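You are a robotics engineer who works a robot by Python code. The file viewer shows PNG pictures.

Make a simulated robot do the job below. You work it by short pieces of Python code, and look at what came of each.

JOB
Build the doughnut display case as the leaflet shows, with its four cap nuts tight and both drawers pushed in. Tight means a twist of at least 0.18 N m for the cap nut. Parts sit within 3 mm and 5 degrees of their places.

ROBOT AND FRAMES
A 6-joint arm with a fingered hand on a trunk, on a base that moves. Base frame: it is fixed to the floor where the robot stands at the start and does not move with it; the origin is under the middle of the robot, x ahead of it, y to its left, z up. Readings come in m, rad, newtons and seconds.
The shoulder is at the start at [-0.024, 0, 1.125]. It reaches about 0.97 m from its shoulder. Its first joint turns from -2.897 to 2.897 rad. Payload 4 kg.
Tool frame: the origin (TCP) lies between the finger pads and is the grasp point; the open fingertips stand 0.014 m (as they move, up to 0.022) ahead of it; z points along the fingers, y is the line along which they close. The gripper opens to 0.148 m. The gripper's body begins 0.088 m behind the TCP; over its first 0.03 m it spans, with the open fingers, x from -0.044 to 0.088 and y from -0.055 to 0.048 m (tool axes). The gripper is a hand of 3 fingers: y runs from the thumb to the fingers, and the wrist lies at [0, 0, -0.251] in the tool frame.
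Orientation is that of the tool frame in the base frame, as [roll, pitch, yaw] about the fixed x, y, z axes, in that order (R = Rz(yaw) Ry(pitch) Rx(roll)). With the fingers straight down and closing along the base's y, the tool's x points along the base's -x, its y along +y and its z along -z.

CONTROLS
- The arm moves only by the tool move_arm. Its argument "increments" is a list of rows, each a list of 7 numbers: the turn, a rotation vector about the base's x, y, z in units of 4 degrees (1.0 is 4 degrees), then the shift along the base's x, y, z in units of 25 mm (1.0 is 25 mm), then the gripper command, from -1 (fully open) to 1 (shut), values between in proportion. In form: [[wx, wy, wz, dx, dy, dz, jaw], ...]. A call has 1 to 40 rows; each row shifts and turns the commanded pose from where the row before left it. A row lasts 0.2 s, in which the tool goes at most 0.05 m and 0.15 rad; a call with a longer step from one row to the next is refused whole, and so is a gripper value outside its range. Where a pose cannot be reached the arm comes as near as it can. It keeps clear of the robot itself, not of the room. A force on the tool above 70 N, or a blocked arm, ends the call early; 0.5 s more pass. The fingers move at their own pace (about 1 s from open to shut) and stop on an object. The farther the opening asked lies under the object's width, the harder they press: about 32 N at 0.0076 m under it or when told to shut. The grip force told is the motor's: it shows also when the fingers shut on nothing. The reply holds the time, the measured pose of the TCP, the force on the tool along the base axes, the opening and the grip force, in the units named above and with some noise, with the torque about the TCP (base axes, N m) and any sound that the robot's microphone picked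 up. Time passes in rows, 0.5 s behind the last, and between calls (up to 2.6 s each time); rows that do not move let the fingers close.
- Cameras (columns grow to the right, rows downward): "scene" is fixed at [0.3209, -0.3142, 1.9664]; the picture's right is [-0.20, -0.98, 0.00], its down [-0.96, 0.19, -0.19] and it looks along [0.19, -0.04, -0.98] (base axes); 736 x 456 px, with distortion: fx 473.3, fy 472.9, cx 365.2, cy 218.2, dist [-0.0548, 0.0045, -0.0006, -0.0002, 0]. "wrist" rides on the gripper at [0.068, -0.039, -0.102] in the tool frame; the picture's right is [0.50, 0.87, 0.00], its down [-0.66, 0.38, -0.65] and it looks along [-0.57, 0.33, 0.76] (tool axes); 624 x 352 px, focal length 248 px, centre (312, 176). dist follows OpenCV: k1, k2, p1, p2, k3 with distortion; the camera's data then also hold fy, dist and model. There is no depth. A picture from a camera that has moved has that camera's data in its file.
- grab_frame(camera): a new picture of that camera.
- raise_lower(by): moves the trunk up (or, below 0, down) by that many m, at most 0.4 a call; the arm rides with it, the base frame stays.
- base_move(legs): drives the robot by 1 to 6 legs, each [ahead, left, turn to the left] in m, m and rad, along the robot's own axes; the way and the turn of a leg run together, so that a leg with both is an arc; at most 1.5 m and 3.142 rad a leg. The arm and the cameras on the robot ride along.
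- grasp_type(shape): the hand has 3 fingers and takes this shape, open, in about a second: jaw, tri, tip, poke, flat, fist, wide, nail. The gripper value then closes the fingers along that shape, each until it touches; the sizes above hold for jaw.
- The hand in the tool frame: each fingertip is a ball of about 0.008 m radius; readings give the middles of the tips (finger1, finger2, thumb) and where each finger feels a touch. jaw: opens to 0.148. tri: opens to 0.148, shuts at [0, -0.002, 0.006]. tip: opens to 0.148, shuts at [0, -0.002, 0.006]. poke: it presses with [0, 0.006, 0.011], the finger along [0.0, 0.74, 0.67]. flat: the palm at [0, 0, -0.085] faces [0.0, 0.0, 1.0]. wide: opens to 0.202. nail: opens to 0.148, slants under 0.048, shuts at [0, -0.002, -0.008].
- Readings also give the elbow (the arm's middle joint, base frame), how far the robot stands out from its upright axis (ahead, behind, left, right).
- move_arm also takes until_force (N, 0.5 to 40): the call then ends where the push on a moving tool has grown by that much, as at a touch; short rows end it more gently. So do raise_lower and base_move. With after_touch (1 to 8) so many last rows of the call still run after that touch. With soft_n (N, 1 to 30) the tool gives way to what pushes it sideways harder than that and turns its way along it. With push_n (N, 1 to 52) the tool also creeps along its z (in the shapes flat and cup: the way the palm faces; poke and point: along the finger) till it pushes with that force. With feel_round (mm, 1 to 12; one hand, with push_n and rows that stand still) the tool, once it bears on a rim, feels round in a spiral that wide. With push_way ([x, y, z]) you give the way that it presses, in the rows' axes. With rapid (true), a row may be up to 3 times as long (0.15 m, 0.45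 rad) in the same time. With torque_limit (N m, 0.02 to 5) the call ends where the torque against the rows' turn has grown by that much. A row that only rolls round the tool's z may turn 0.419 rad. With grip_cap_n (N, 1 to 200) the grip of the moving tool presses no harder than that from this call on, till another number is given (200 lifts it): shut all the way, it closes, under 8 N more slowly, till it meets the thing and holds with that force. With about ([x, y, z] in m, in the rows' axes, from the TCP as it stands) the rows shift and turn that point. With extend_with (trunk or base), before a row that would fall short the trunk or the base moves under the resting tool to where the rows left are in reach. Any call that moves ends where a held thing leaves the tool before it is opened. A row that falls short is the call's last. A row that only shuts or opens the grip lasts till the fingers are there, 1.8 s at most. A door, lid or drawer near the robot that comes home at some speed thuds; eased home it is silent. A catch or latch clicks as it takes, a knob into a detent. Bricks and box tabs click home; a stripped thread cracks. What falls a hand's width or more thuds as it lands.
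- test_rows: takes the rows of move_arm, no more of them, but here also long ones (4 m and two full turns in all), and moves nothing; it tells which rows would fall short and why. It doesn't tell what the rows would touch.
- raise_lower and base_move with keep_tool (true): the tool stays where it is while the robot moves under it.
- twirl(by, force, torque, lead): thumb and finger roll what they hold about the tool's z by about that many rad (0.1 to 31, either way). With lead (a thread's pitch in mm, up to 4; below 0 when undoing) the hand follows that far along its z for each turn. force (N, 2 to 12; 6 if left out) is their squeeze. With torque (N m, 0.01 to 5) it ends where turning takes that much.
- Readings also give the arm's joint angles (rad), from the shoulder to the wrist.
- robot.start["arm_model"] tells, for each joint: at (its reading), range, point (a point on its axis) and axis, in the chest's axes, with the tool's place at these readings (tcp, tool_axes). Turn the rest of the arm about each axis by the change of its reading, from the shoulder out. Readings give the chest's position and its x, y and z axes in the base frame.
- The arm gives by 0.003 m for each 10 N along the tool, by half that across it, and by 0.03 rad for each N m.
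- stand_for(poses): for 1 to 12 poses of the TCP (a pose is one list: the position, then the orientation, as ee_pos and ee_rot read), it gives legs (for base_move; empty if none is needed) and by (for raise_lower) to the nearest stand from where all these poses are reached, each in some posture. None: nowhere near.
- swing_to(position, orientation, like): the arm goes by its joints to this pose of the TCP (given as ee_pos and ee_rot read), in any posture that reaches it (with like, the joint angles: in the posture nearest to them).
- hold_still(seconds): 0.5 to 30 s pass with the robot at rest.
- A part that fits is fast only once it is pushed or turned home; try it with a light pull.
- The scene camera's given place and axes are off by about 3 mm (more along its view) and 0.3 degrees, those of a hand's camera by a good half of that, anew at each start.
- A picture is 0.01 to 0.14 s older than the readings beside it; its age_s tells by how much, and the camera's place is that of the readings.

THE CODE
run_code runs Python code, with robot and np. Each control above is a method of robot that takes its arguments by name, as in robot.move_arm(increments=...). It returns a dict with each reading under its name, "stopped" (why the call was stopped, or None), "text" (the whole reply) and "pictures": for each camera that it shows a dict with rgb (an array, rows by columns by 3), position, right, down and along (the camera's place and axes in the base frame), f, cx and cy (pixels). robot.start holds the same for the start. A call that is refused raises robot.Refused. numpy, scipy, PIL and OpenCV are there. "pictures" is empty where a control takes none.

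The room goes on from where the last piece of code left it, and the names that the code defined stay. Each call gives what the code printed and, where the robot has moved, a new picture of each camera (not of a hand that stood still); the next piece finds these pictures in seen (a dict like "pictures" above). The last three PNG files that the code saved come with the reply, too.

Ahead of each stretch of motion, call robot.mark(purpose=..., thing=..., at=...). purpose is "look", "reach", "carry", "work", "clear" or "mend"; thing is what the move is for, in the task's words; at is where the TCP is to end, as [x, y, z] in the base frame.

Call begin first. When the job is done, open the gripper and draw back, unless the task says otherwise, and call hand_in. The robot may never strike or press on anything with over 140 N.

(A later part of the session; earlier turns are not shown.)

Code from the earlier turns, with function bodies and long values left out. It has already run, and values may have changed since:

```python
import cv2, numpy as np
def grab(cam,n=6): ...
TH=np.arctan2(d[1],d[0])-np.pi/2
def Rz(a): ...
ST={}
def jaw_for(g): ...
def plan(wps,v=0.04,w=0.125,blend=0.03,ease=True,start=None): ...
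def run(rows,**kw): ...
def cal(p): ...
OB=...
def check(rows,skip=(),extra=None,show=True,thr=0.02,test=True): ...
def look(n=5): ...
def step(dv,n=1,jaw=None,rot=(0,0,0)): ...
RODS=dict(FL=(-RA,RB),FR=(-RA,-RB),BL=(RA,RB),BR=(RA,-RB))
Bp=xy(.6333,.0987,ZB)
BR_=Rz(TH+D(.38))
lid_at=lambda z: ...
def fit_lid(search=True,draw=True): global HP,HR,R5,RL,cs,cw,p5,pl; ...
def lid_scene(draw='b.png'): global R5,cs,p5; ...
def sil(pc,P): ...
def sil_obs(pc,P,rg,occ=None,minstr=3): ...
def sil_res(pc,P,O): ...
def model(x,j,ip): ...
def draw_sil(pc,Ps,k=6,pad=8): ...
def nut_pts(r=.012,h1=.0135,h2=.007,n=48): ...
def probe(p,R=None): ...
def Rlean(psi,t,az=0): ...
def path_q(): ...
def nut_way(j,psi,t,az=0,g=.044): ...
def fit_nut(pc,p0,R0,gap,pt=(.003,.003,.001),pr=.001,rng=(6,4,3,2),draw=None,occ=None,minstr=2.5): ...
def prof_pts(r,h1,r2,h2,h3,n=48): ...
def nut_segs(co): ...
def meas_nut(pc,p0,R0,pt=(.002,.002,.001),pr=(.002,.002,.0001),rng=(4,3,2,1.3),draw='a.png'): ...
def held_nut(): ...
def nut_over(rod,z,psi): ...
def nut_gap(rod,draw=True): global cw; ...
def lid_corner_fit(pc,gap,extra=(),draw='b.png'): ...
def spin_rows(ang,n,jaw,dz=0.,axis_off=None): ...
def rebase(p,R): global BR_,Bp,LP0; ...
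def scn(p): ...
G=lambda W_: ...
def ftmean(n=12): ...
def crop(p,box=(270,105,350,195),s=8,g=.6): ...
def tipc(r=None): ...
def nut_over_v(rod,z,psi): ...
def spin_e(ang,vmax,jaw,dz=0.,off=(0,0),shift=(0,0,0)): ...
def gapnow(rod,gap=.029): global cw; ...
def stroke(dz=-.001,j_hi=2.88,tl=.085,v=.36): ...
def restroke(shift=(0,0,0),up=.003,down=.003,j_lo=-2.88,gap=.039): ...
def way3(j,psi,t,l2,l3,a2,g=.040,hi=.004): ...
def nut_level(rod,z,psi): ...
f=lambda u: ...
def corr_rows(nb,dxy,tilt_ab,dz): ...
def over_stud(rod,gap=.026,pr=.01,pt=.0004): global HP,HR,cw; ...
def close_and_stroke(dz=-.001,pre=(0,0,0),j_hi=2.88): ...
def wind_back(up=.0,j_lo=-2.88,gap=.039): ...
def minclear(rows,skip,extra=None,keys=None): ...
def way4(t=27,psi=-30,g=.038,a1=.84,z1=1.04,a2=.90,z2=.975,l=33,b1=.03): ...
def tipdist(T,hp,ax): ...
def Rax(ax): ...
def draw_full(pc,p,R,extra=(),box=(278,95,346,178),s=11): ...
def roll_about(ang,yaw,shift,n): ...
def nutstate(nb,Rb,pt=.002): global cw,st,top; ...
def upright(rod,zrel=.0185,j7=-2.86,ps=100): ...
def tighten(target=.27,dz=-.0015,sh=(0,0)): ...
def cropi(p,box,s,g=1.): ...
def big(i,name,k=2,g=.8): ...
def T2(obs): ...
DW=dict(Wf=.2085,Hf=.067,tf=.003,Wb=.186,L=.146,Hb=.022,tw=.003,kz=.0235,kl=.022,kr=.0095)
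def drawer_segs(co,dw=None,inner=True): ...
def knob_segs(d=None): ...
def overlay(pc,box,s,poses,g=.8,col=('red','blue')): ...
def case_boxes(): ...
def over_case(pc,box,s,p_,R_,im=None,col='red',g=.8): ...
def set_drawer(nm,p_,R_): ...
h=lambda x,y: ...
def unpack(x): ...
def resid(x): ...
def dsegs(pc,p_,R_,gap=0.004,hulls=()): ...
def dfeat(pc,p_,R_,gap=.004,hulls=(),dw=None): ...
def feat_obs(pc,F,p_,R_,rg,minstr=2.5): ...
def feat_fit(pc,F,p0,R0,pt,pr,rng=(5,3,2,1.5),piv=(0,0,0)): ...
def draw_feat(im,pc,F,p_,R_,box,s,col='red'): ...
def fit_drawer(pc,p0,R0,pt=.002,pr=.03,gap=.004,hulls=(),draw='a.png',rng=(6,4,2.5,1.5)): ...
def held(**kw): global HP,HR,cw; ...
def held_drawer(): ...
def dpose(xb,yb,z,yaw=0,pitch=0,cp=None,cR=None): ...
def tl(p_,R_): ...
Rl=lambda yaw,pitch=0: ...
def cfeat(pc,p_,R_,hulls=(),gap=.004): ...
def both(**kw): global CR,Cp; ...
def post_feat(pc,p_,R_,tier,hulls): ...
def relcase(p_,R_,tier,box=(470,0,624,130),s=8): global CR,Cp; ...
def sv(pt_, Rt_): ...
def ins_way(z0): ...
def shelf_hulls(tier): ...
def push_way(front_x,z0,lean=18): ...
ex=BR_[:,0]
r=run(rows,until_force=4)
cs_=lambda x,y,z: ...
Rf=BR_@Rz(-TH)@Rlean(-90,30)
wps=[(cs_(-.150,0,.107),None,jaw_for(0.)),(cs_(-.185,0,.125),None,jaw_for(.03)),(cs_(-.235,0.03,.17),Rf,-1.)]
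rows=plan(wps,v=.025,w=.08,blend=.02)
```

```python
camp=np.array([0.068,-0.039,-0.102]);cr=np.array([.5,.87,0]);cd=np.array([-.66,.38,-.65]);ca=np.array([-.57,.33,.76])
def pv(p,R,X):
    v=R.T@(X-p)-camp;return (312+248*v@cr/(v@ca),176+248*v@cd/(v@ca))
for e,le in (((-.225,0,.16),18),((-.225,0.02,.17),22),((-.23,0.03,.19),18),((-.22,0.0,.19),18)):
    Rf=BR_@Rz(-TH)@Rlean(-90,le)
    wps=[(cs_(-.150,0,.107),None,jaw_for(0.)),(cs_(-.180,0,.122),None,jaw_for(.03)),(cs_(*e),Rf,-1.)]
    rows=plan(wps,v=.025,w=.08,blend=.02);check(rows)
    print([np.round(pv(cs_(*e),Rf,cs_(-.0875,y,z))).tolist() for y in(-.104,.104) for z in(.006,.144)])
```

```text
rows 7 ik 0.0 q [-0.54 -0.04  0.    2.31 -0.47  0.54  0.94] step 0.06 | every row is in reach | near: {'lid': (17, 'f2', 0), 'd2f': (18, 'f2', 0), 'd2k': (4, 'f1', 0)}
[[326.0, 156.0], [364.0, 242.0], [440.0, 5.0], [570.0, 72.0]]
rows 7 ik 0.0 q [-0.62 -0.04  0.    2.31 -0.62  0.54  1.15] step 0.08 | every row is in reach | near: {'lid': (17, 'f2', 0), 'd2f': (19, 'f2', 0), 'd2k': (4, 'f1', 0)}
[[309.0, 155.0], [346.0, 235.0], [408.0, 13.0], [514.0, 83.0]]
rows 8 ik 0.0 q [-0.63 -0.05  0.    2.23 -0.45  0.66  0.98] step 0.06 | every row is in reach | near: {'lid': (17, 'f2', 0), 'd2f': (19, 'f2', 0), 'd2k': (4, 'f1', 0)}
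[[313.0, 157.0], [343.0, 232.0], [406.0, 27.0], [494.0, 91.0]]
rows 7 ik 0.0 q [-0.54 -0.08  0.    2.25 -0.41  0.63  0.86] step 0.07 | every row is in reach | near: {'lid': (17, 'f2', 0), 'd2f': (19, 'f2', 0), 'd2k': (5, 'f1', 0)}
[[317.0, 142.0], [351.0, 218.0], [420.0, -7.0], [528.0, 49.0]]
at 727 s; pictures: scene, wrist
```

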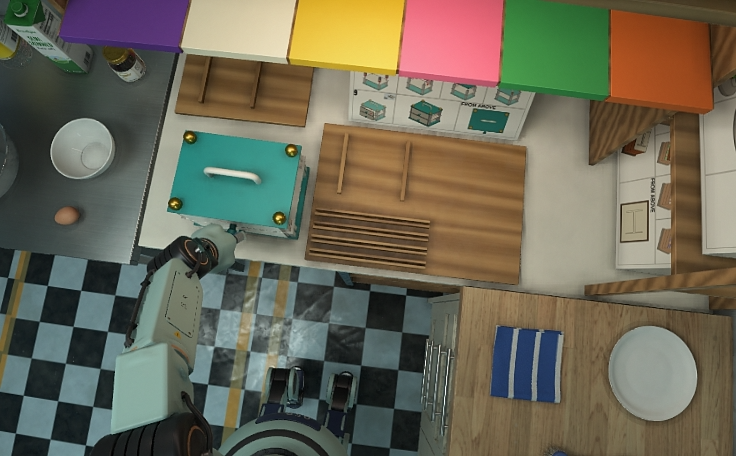

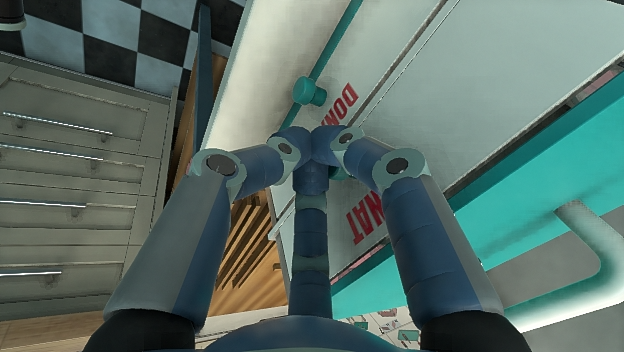

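```python
pc_before=grab('wrist') if False else None
e=cs_(-.228,0.005,.165)
wps=[(cs_(-.150,0,.107),None,jaw_for(0.)),(cs_(-.180,0,.122),None,jaw_for(.04)),(e,None,-1.)]
rows=plan(wps,v=.022,w=.08,blend=.02)
assert check(rows)
robot.mark(purpose='clear',thing='doughnut display case',at=[float(x) for x in e])
r=run(rows,grip_cap_n=200)
print(r['finger_gap'])
```

```text
rows 8 ik 0.0 q [-0.56 -0.04  0.    2.3  -0.47  0.56  0.95] step 0.05 | every row is in reach | near: {'lid': (16, 'f2', 0), 'd2f': (18, 'f2', 0), 'd2k': (3, 'f1', 0)}
t 729.4 stop None | ab [0.4078 0.1083 1.0378] F [0.5, 0.4, -0.3] T [0.01, 0.04, 0.01] gap 0.1267 grip 0.0
0.1267
at 730 s; pictures: scene, wrist
```

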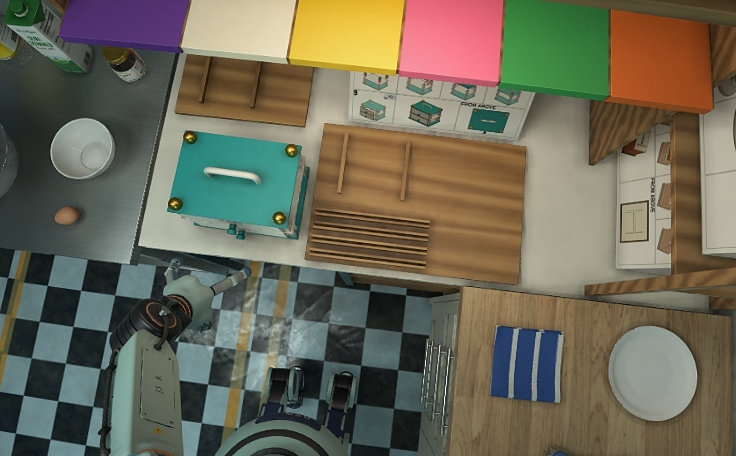

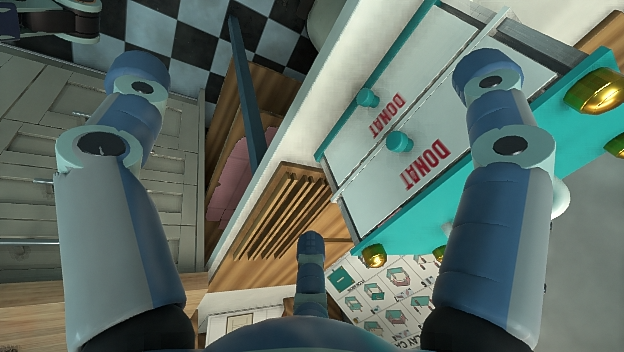

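```python
pw=cal(look(8));ps_=cal(grab('scene',8))
box=(290,0,624,300)
cropi(pw,box,4,.9).save('a.png')
im=overlay(pw,box,4,[(Bp+BR_@[-.0875,0,.006],BR_),(Bp+BR_@[-.0875,0,.077],BR_)],g=.9);im.save('b.png')
cropi(ps_,(140,100,340,270),6,.9).save('c.png')
print(DW)
```

```text
cam in tool [ 0.0671 -0.04   -0.1016] [-0.23  0.   -0.  ]
{'Wf': 0.208, 'Hf': 0.066, 'tf': 0.0035, 'Wb': 0.19, 'L': 0.145, 'Hb': 0.0215, 'tw': 0.0028, 'kz': 0.0215, 'kl': 0.022, 'kr': 0.0095}
at 730 s; pictures: a.png, b.png, c.png
```

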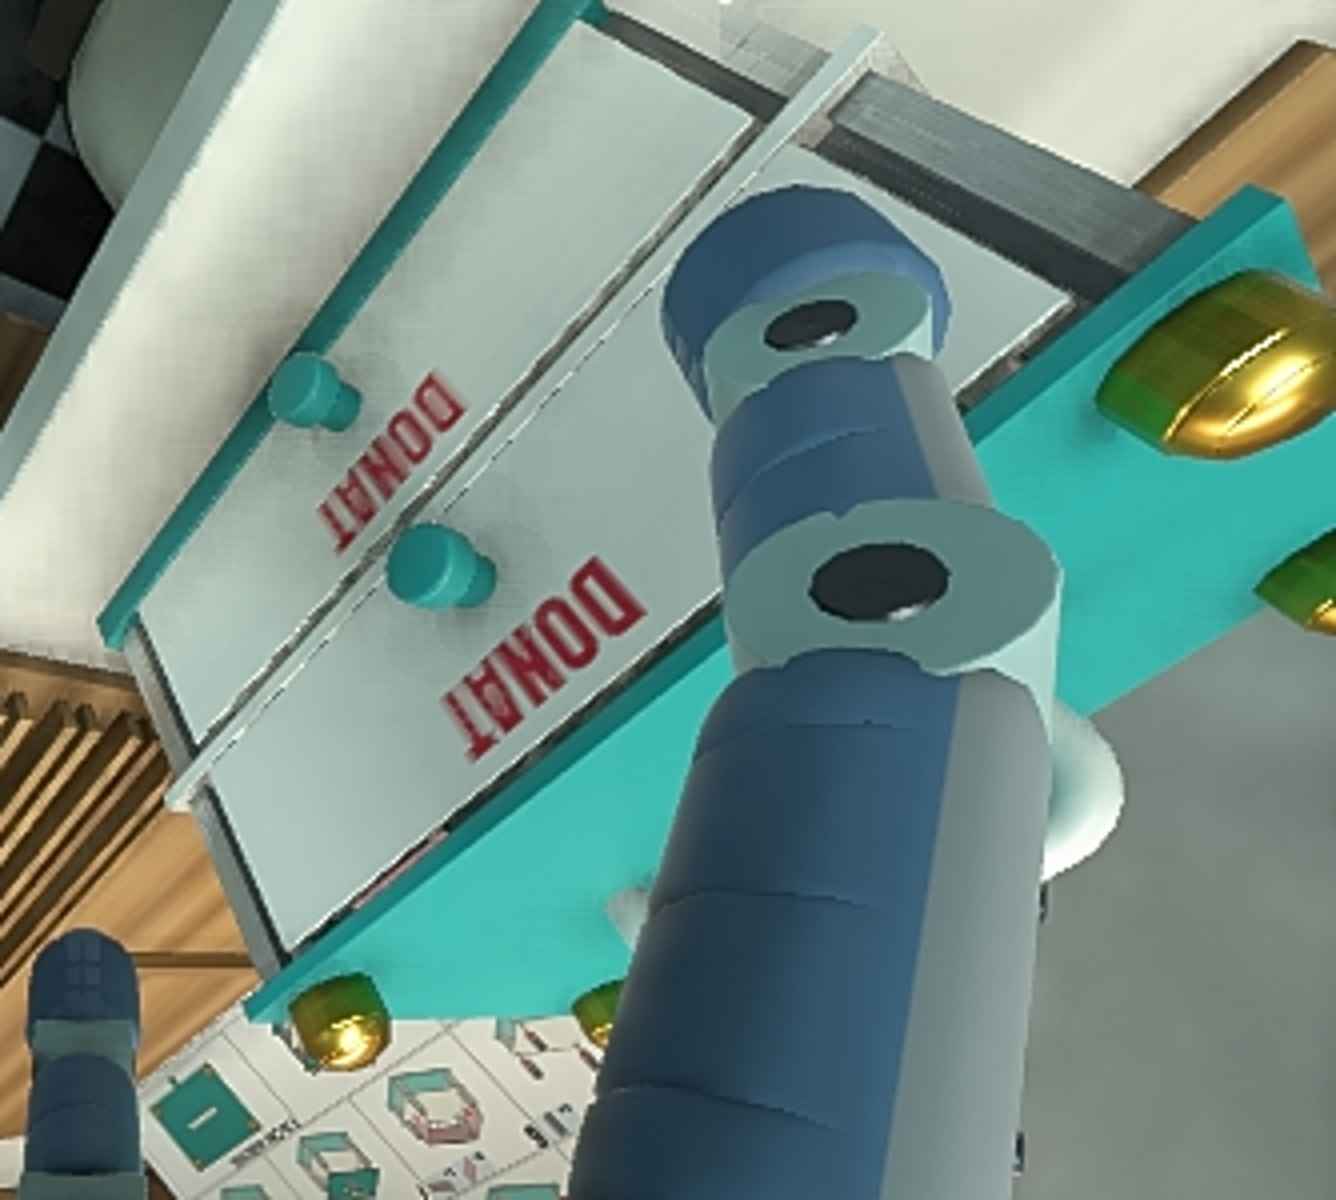

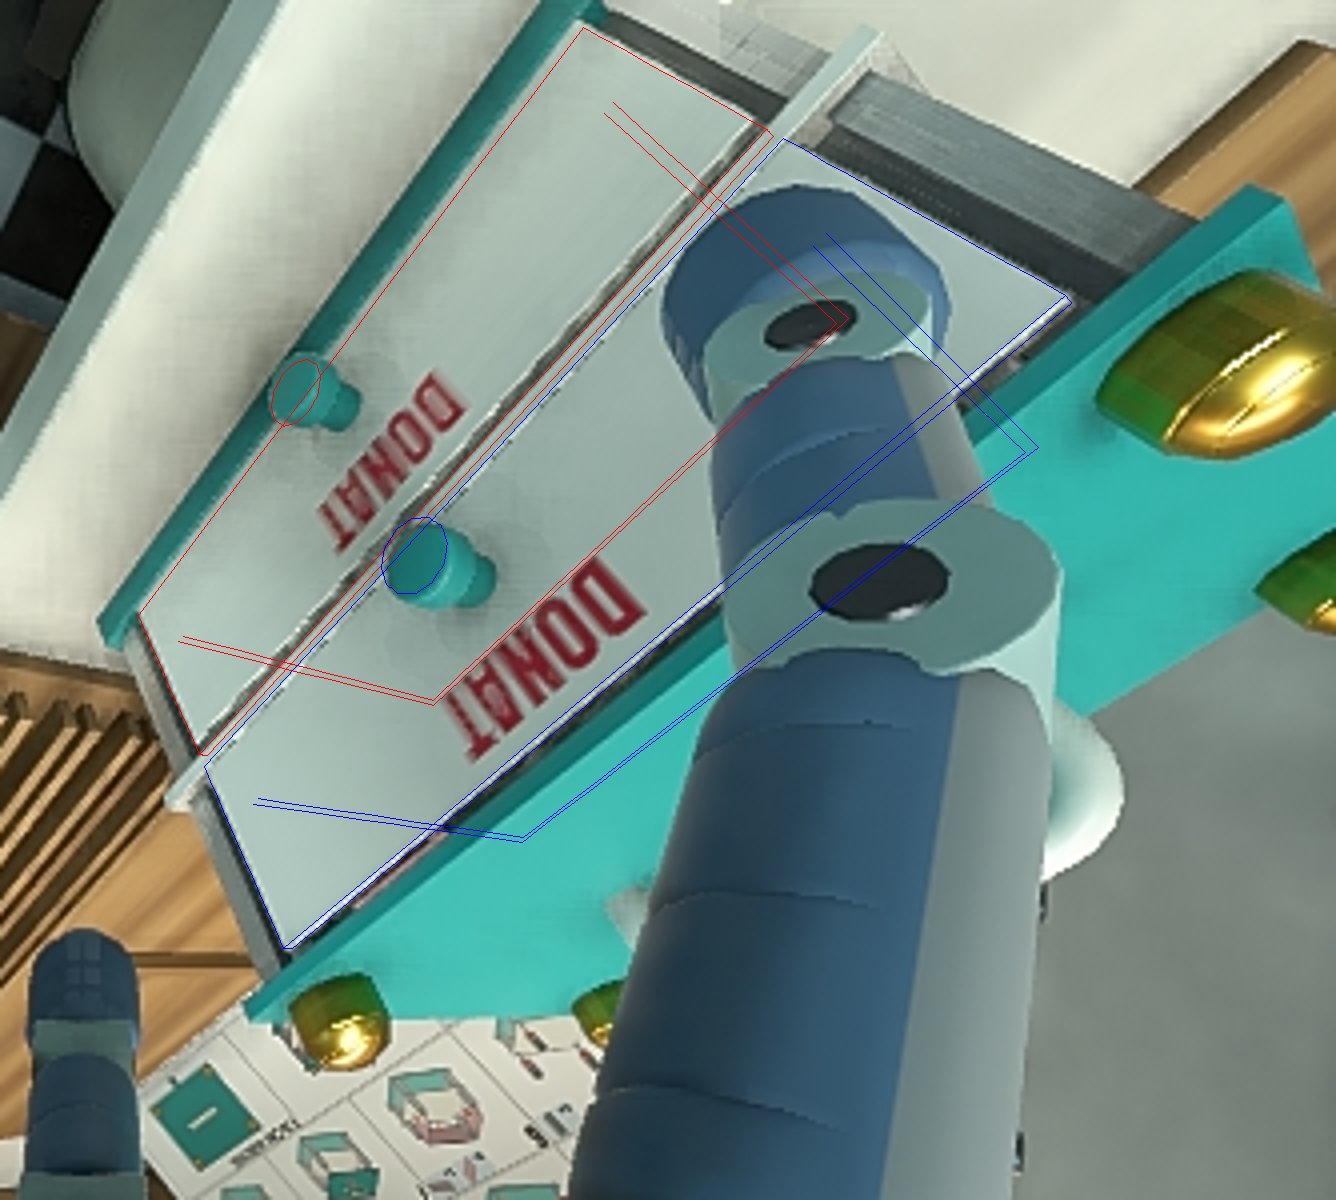

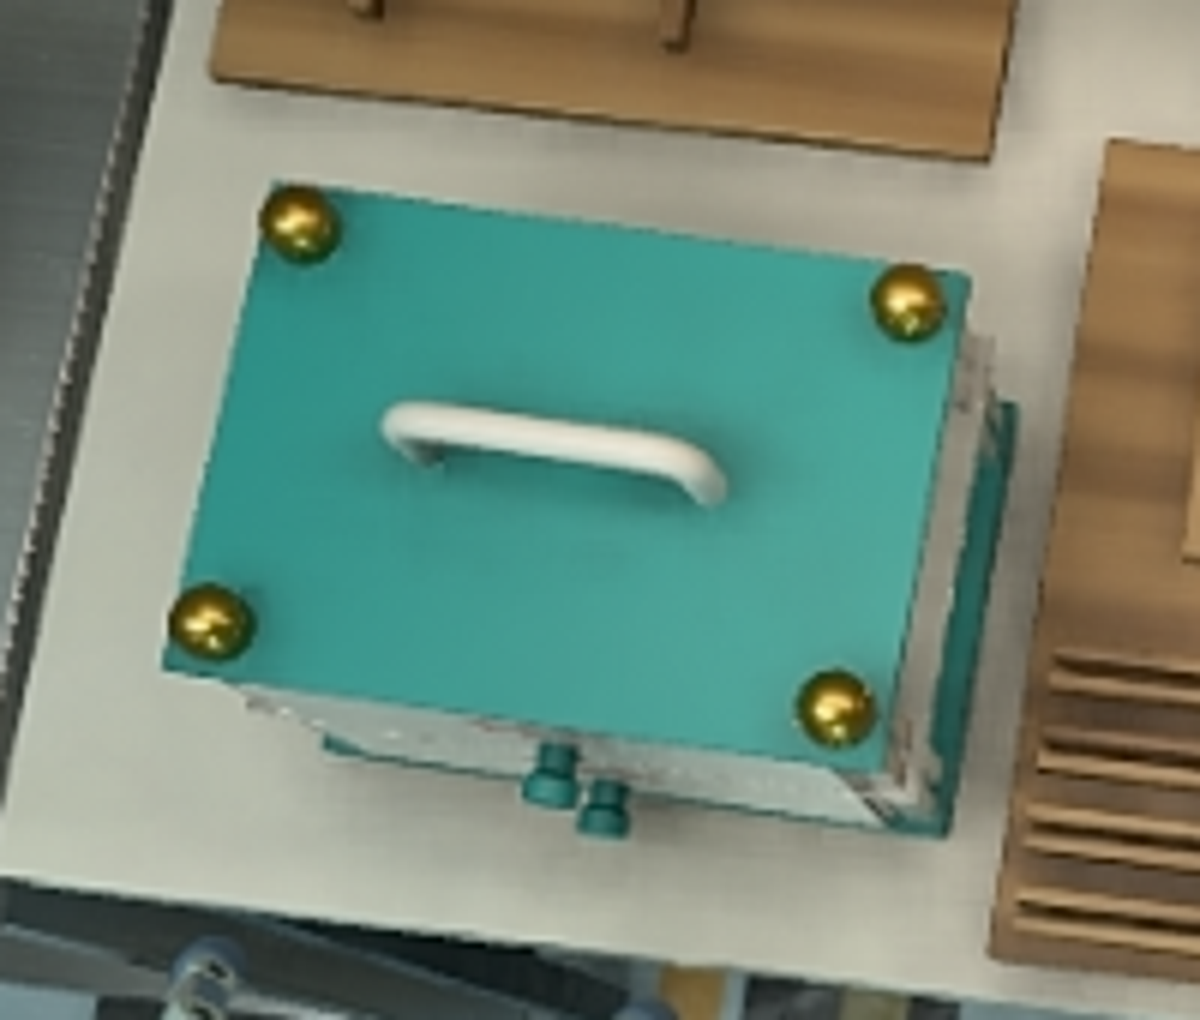

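```python
print(OB['d1f'],OB['d2f'],OB['shelf'],OB['base'])
def ray(pc,u,v):
    return pc['along']+pc['right']*(u-pc['cx'])/pc['f']+pc['down']*(v-pc['cy'])/pc['f']
def onx(u4,v4,x):
    u,v=u4/4+290-.5,v4/4-.5
    o=BR_.T@(pw['position']-Bp);d=BR_.T@ray(pw,u,v);t=(x-o[0])/d[0];return ((o+t*d)*1000).round(1)
for nm,uv in dict(l_botL=(578,20),l_topL=(750,118),l_botR=(139,612),l_topR=(195,745),u_botL=(792,143),u_topL=(1066,295),u_botR=(209,772),u_topR=(287,947),sh_L=(880,36),sh_L0=(866,22),sh_R=(166,795)).items():
    print(nm,onx(*uv,-.0875 if nm[0]!='s' else -.089))
a=cropi(pw,(420,0,580,90),8,.9);a.save('a.png')
b=cropi(pw,(305,140,385,265),9,.9);b.save('b.png')
```

```text
<function O_.<locals>.<lambda> at 0x7f6eb395b920> <function O_.<locals>.<lambda> at 0x7f6eb395afc0> <function O_.<locals>.<lambda> at 0x7f6eb3a75ee0> <function O_.<locals>.<lambda> at 0x7f6eb3a76a20>
l_botL [-87.5 104.7   2.6]
l_topL [-87.5 104.3  66.7]
l_botR [ -87.5 -103.1    4.9]
l_topR [ -87.5 -104.    68. ]
u_botL [-87.5 104.   79.5]
u_topL [-87.5 104.1 143. ]
u_botR [ -87.5 -103.1   80. ]
u_topR [ -87.5 -102.7  143.3]
sh_L [-89.  124.   78.7]
sh_L0 [-89.  125.1  73.8]
sh_R [ -89.  -123.    74.5]
at 730 s; pictures: a.png, b.png
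```

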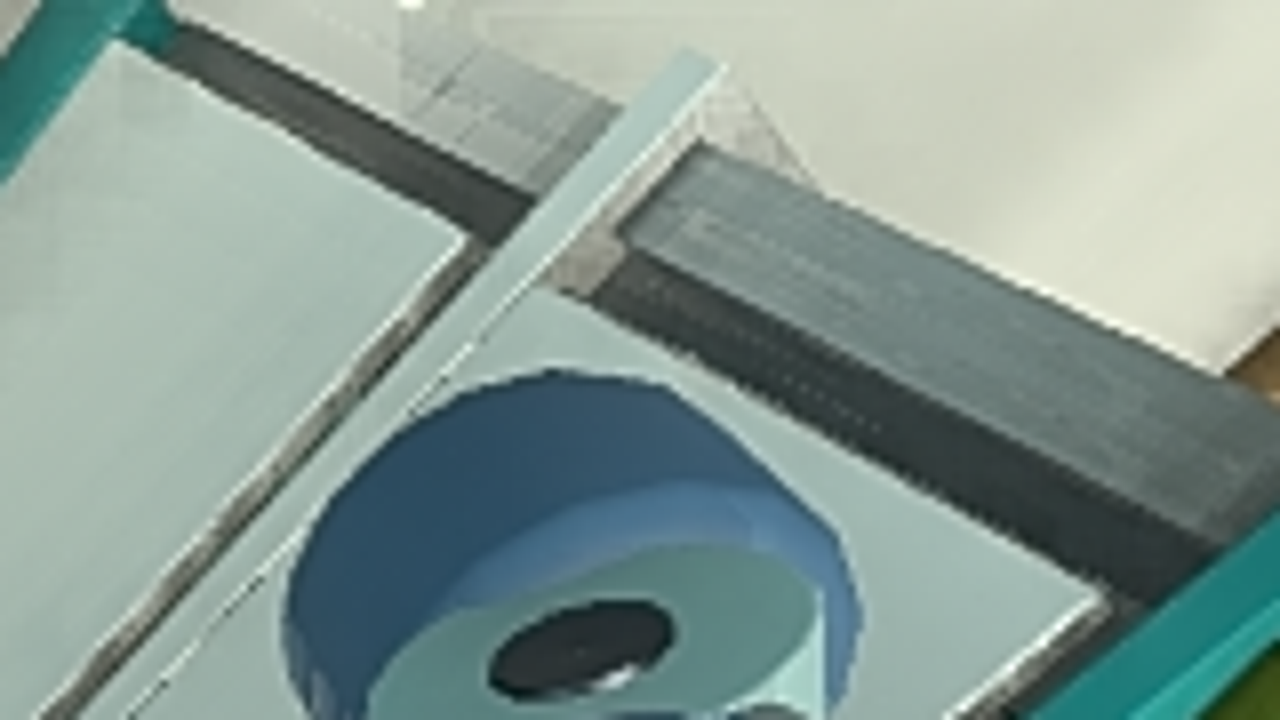

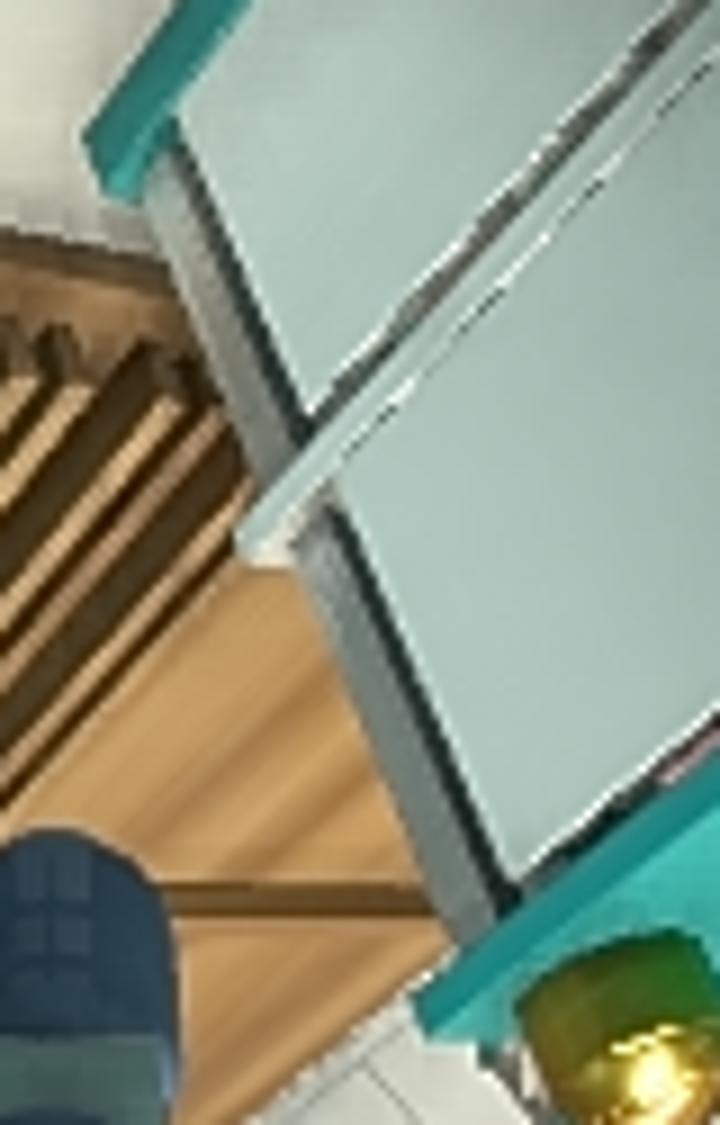

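```python
print(RODS)
for lo,hi in case_boxes(): print((np.array(lo)*1000).round(1),(np.array(hi)*1000).round(1))
print('cam',(BR_.T@(pw['position']-Bp)*1000).round(1))
im=over_case(pw,(420,0,600,100),7,Bp,BR_,g=.9);im.save('a.png')
im=over_case(pw,(305,140,385,265),9,Bp,BR_,g=.9);im.save('b.png')
```

```text
{'FL': (-0.072, 0.108), 'FR': (-0.072, -0.108), 'BL': (0.072, 0.108), 'BR': (0.072, -0.108)}
[ -89. -125.  -12.] [ 89. 125.   0.]
[ -89. -125.   71.] [ 89. 125.  77.]
[ -89.  -125.   148.2] [ 89.  125.  154.2]
[ -84. -120.    0.] [-60. -96.  71.]
[-84.  96.   0.] [-60. 120.  71.]
[ -84. -120.   77.] [-60.  -96.  148.2]
[-84.  96.  77.] [-60.  120.  148.2]
cam [-296.9   71.8  249.7]
at 730 s; pictures: a.png, b.png
```

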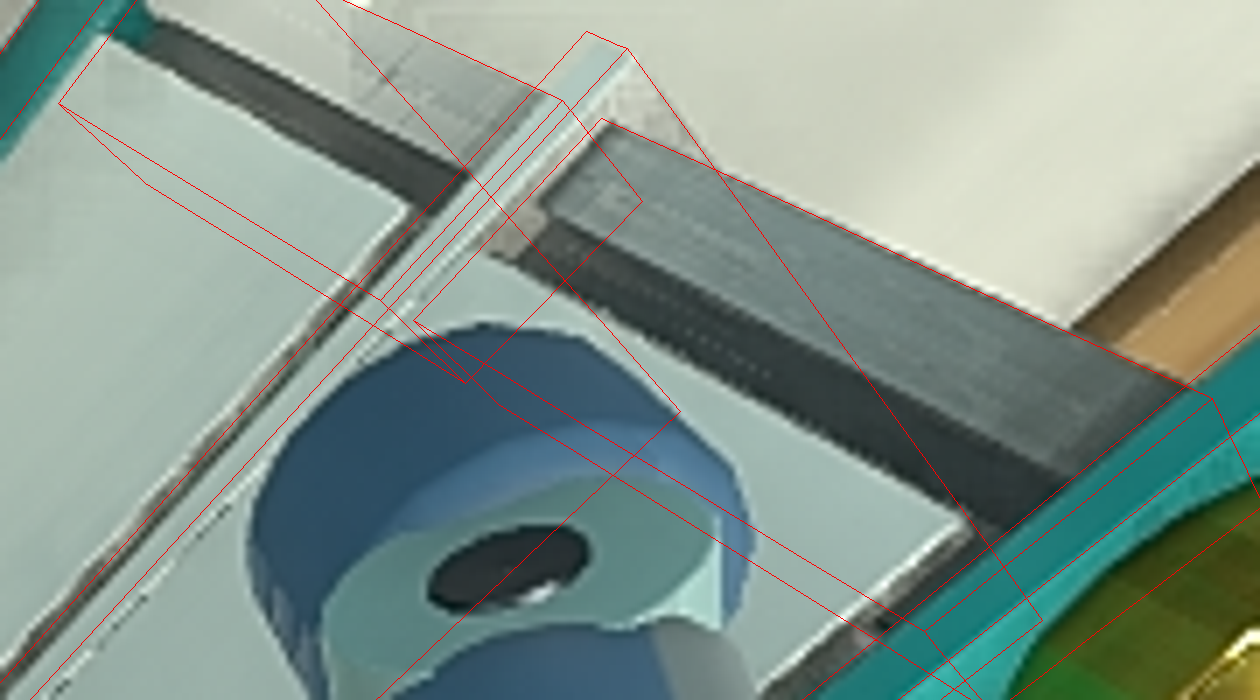

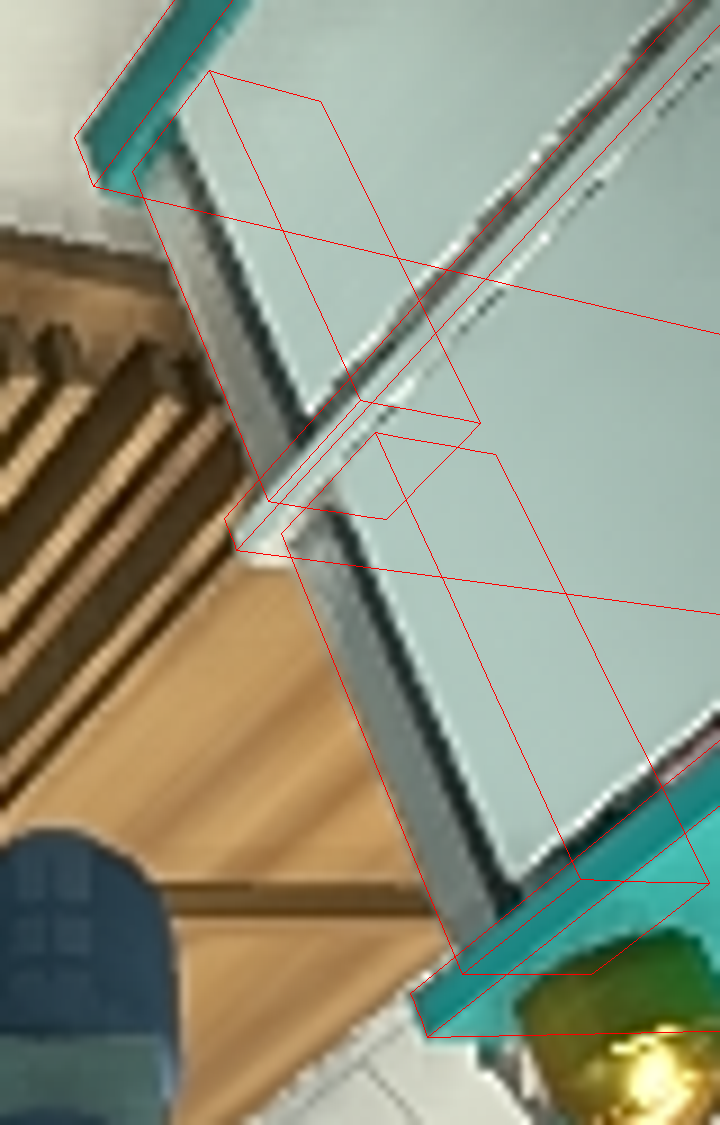

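Request:
hand_in()

```text
Handed in.
```

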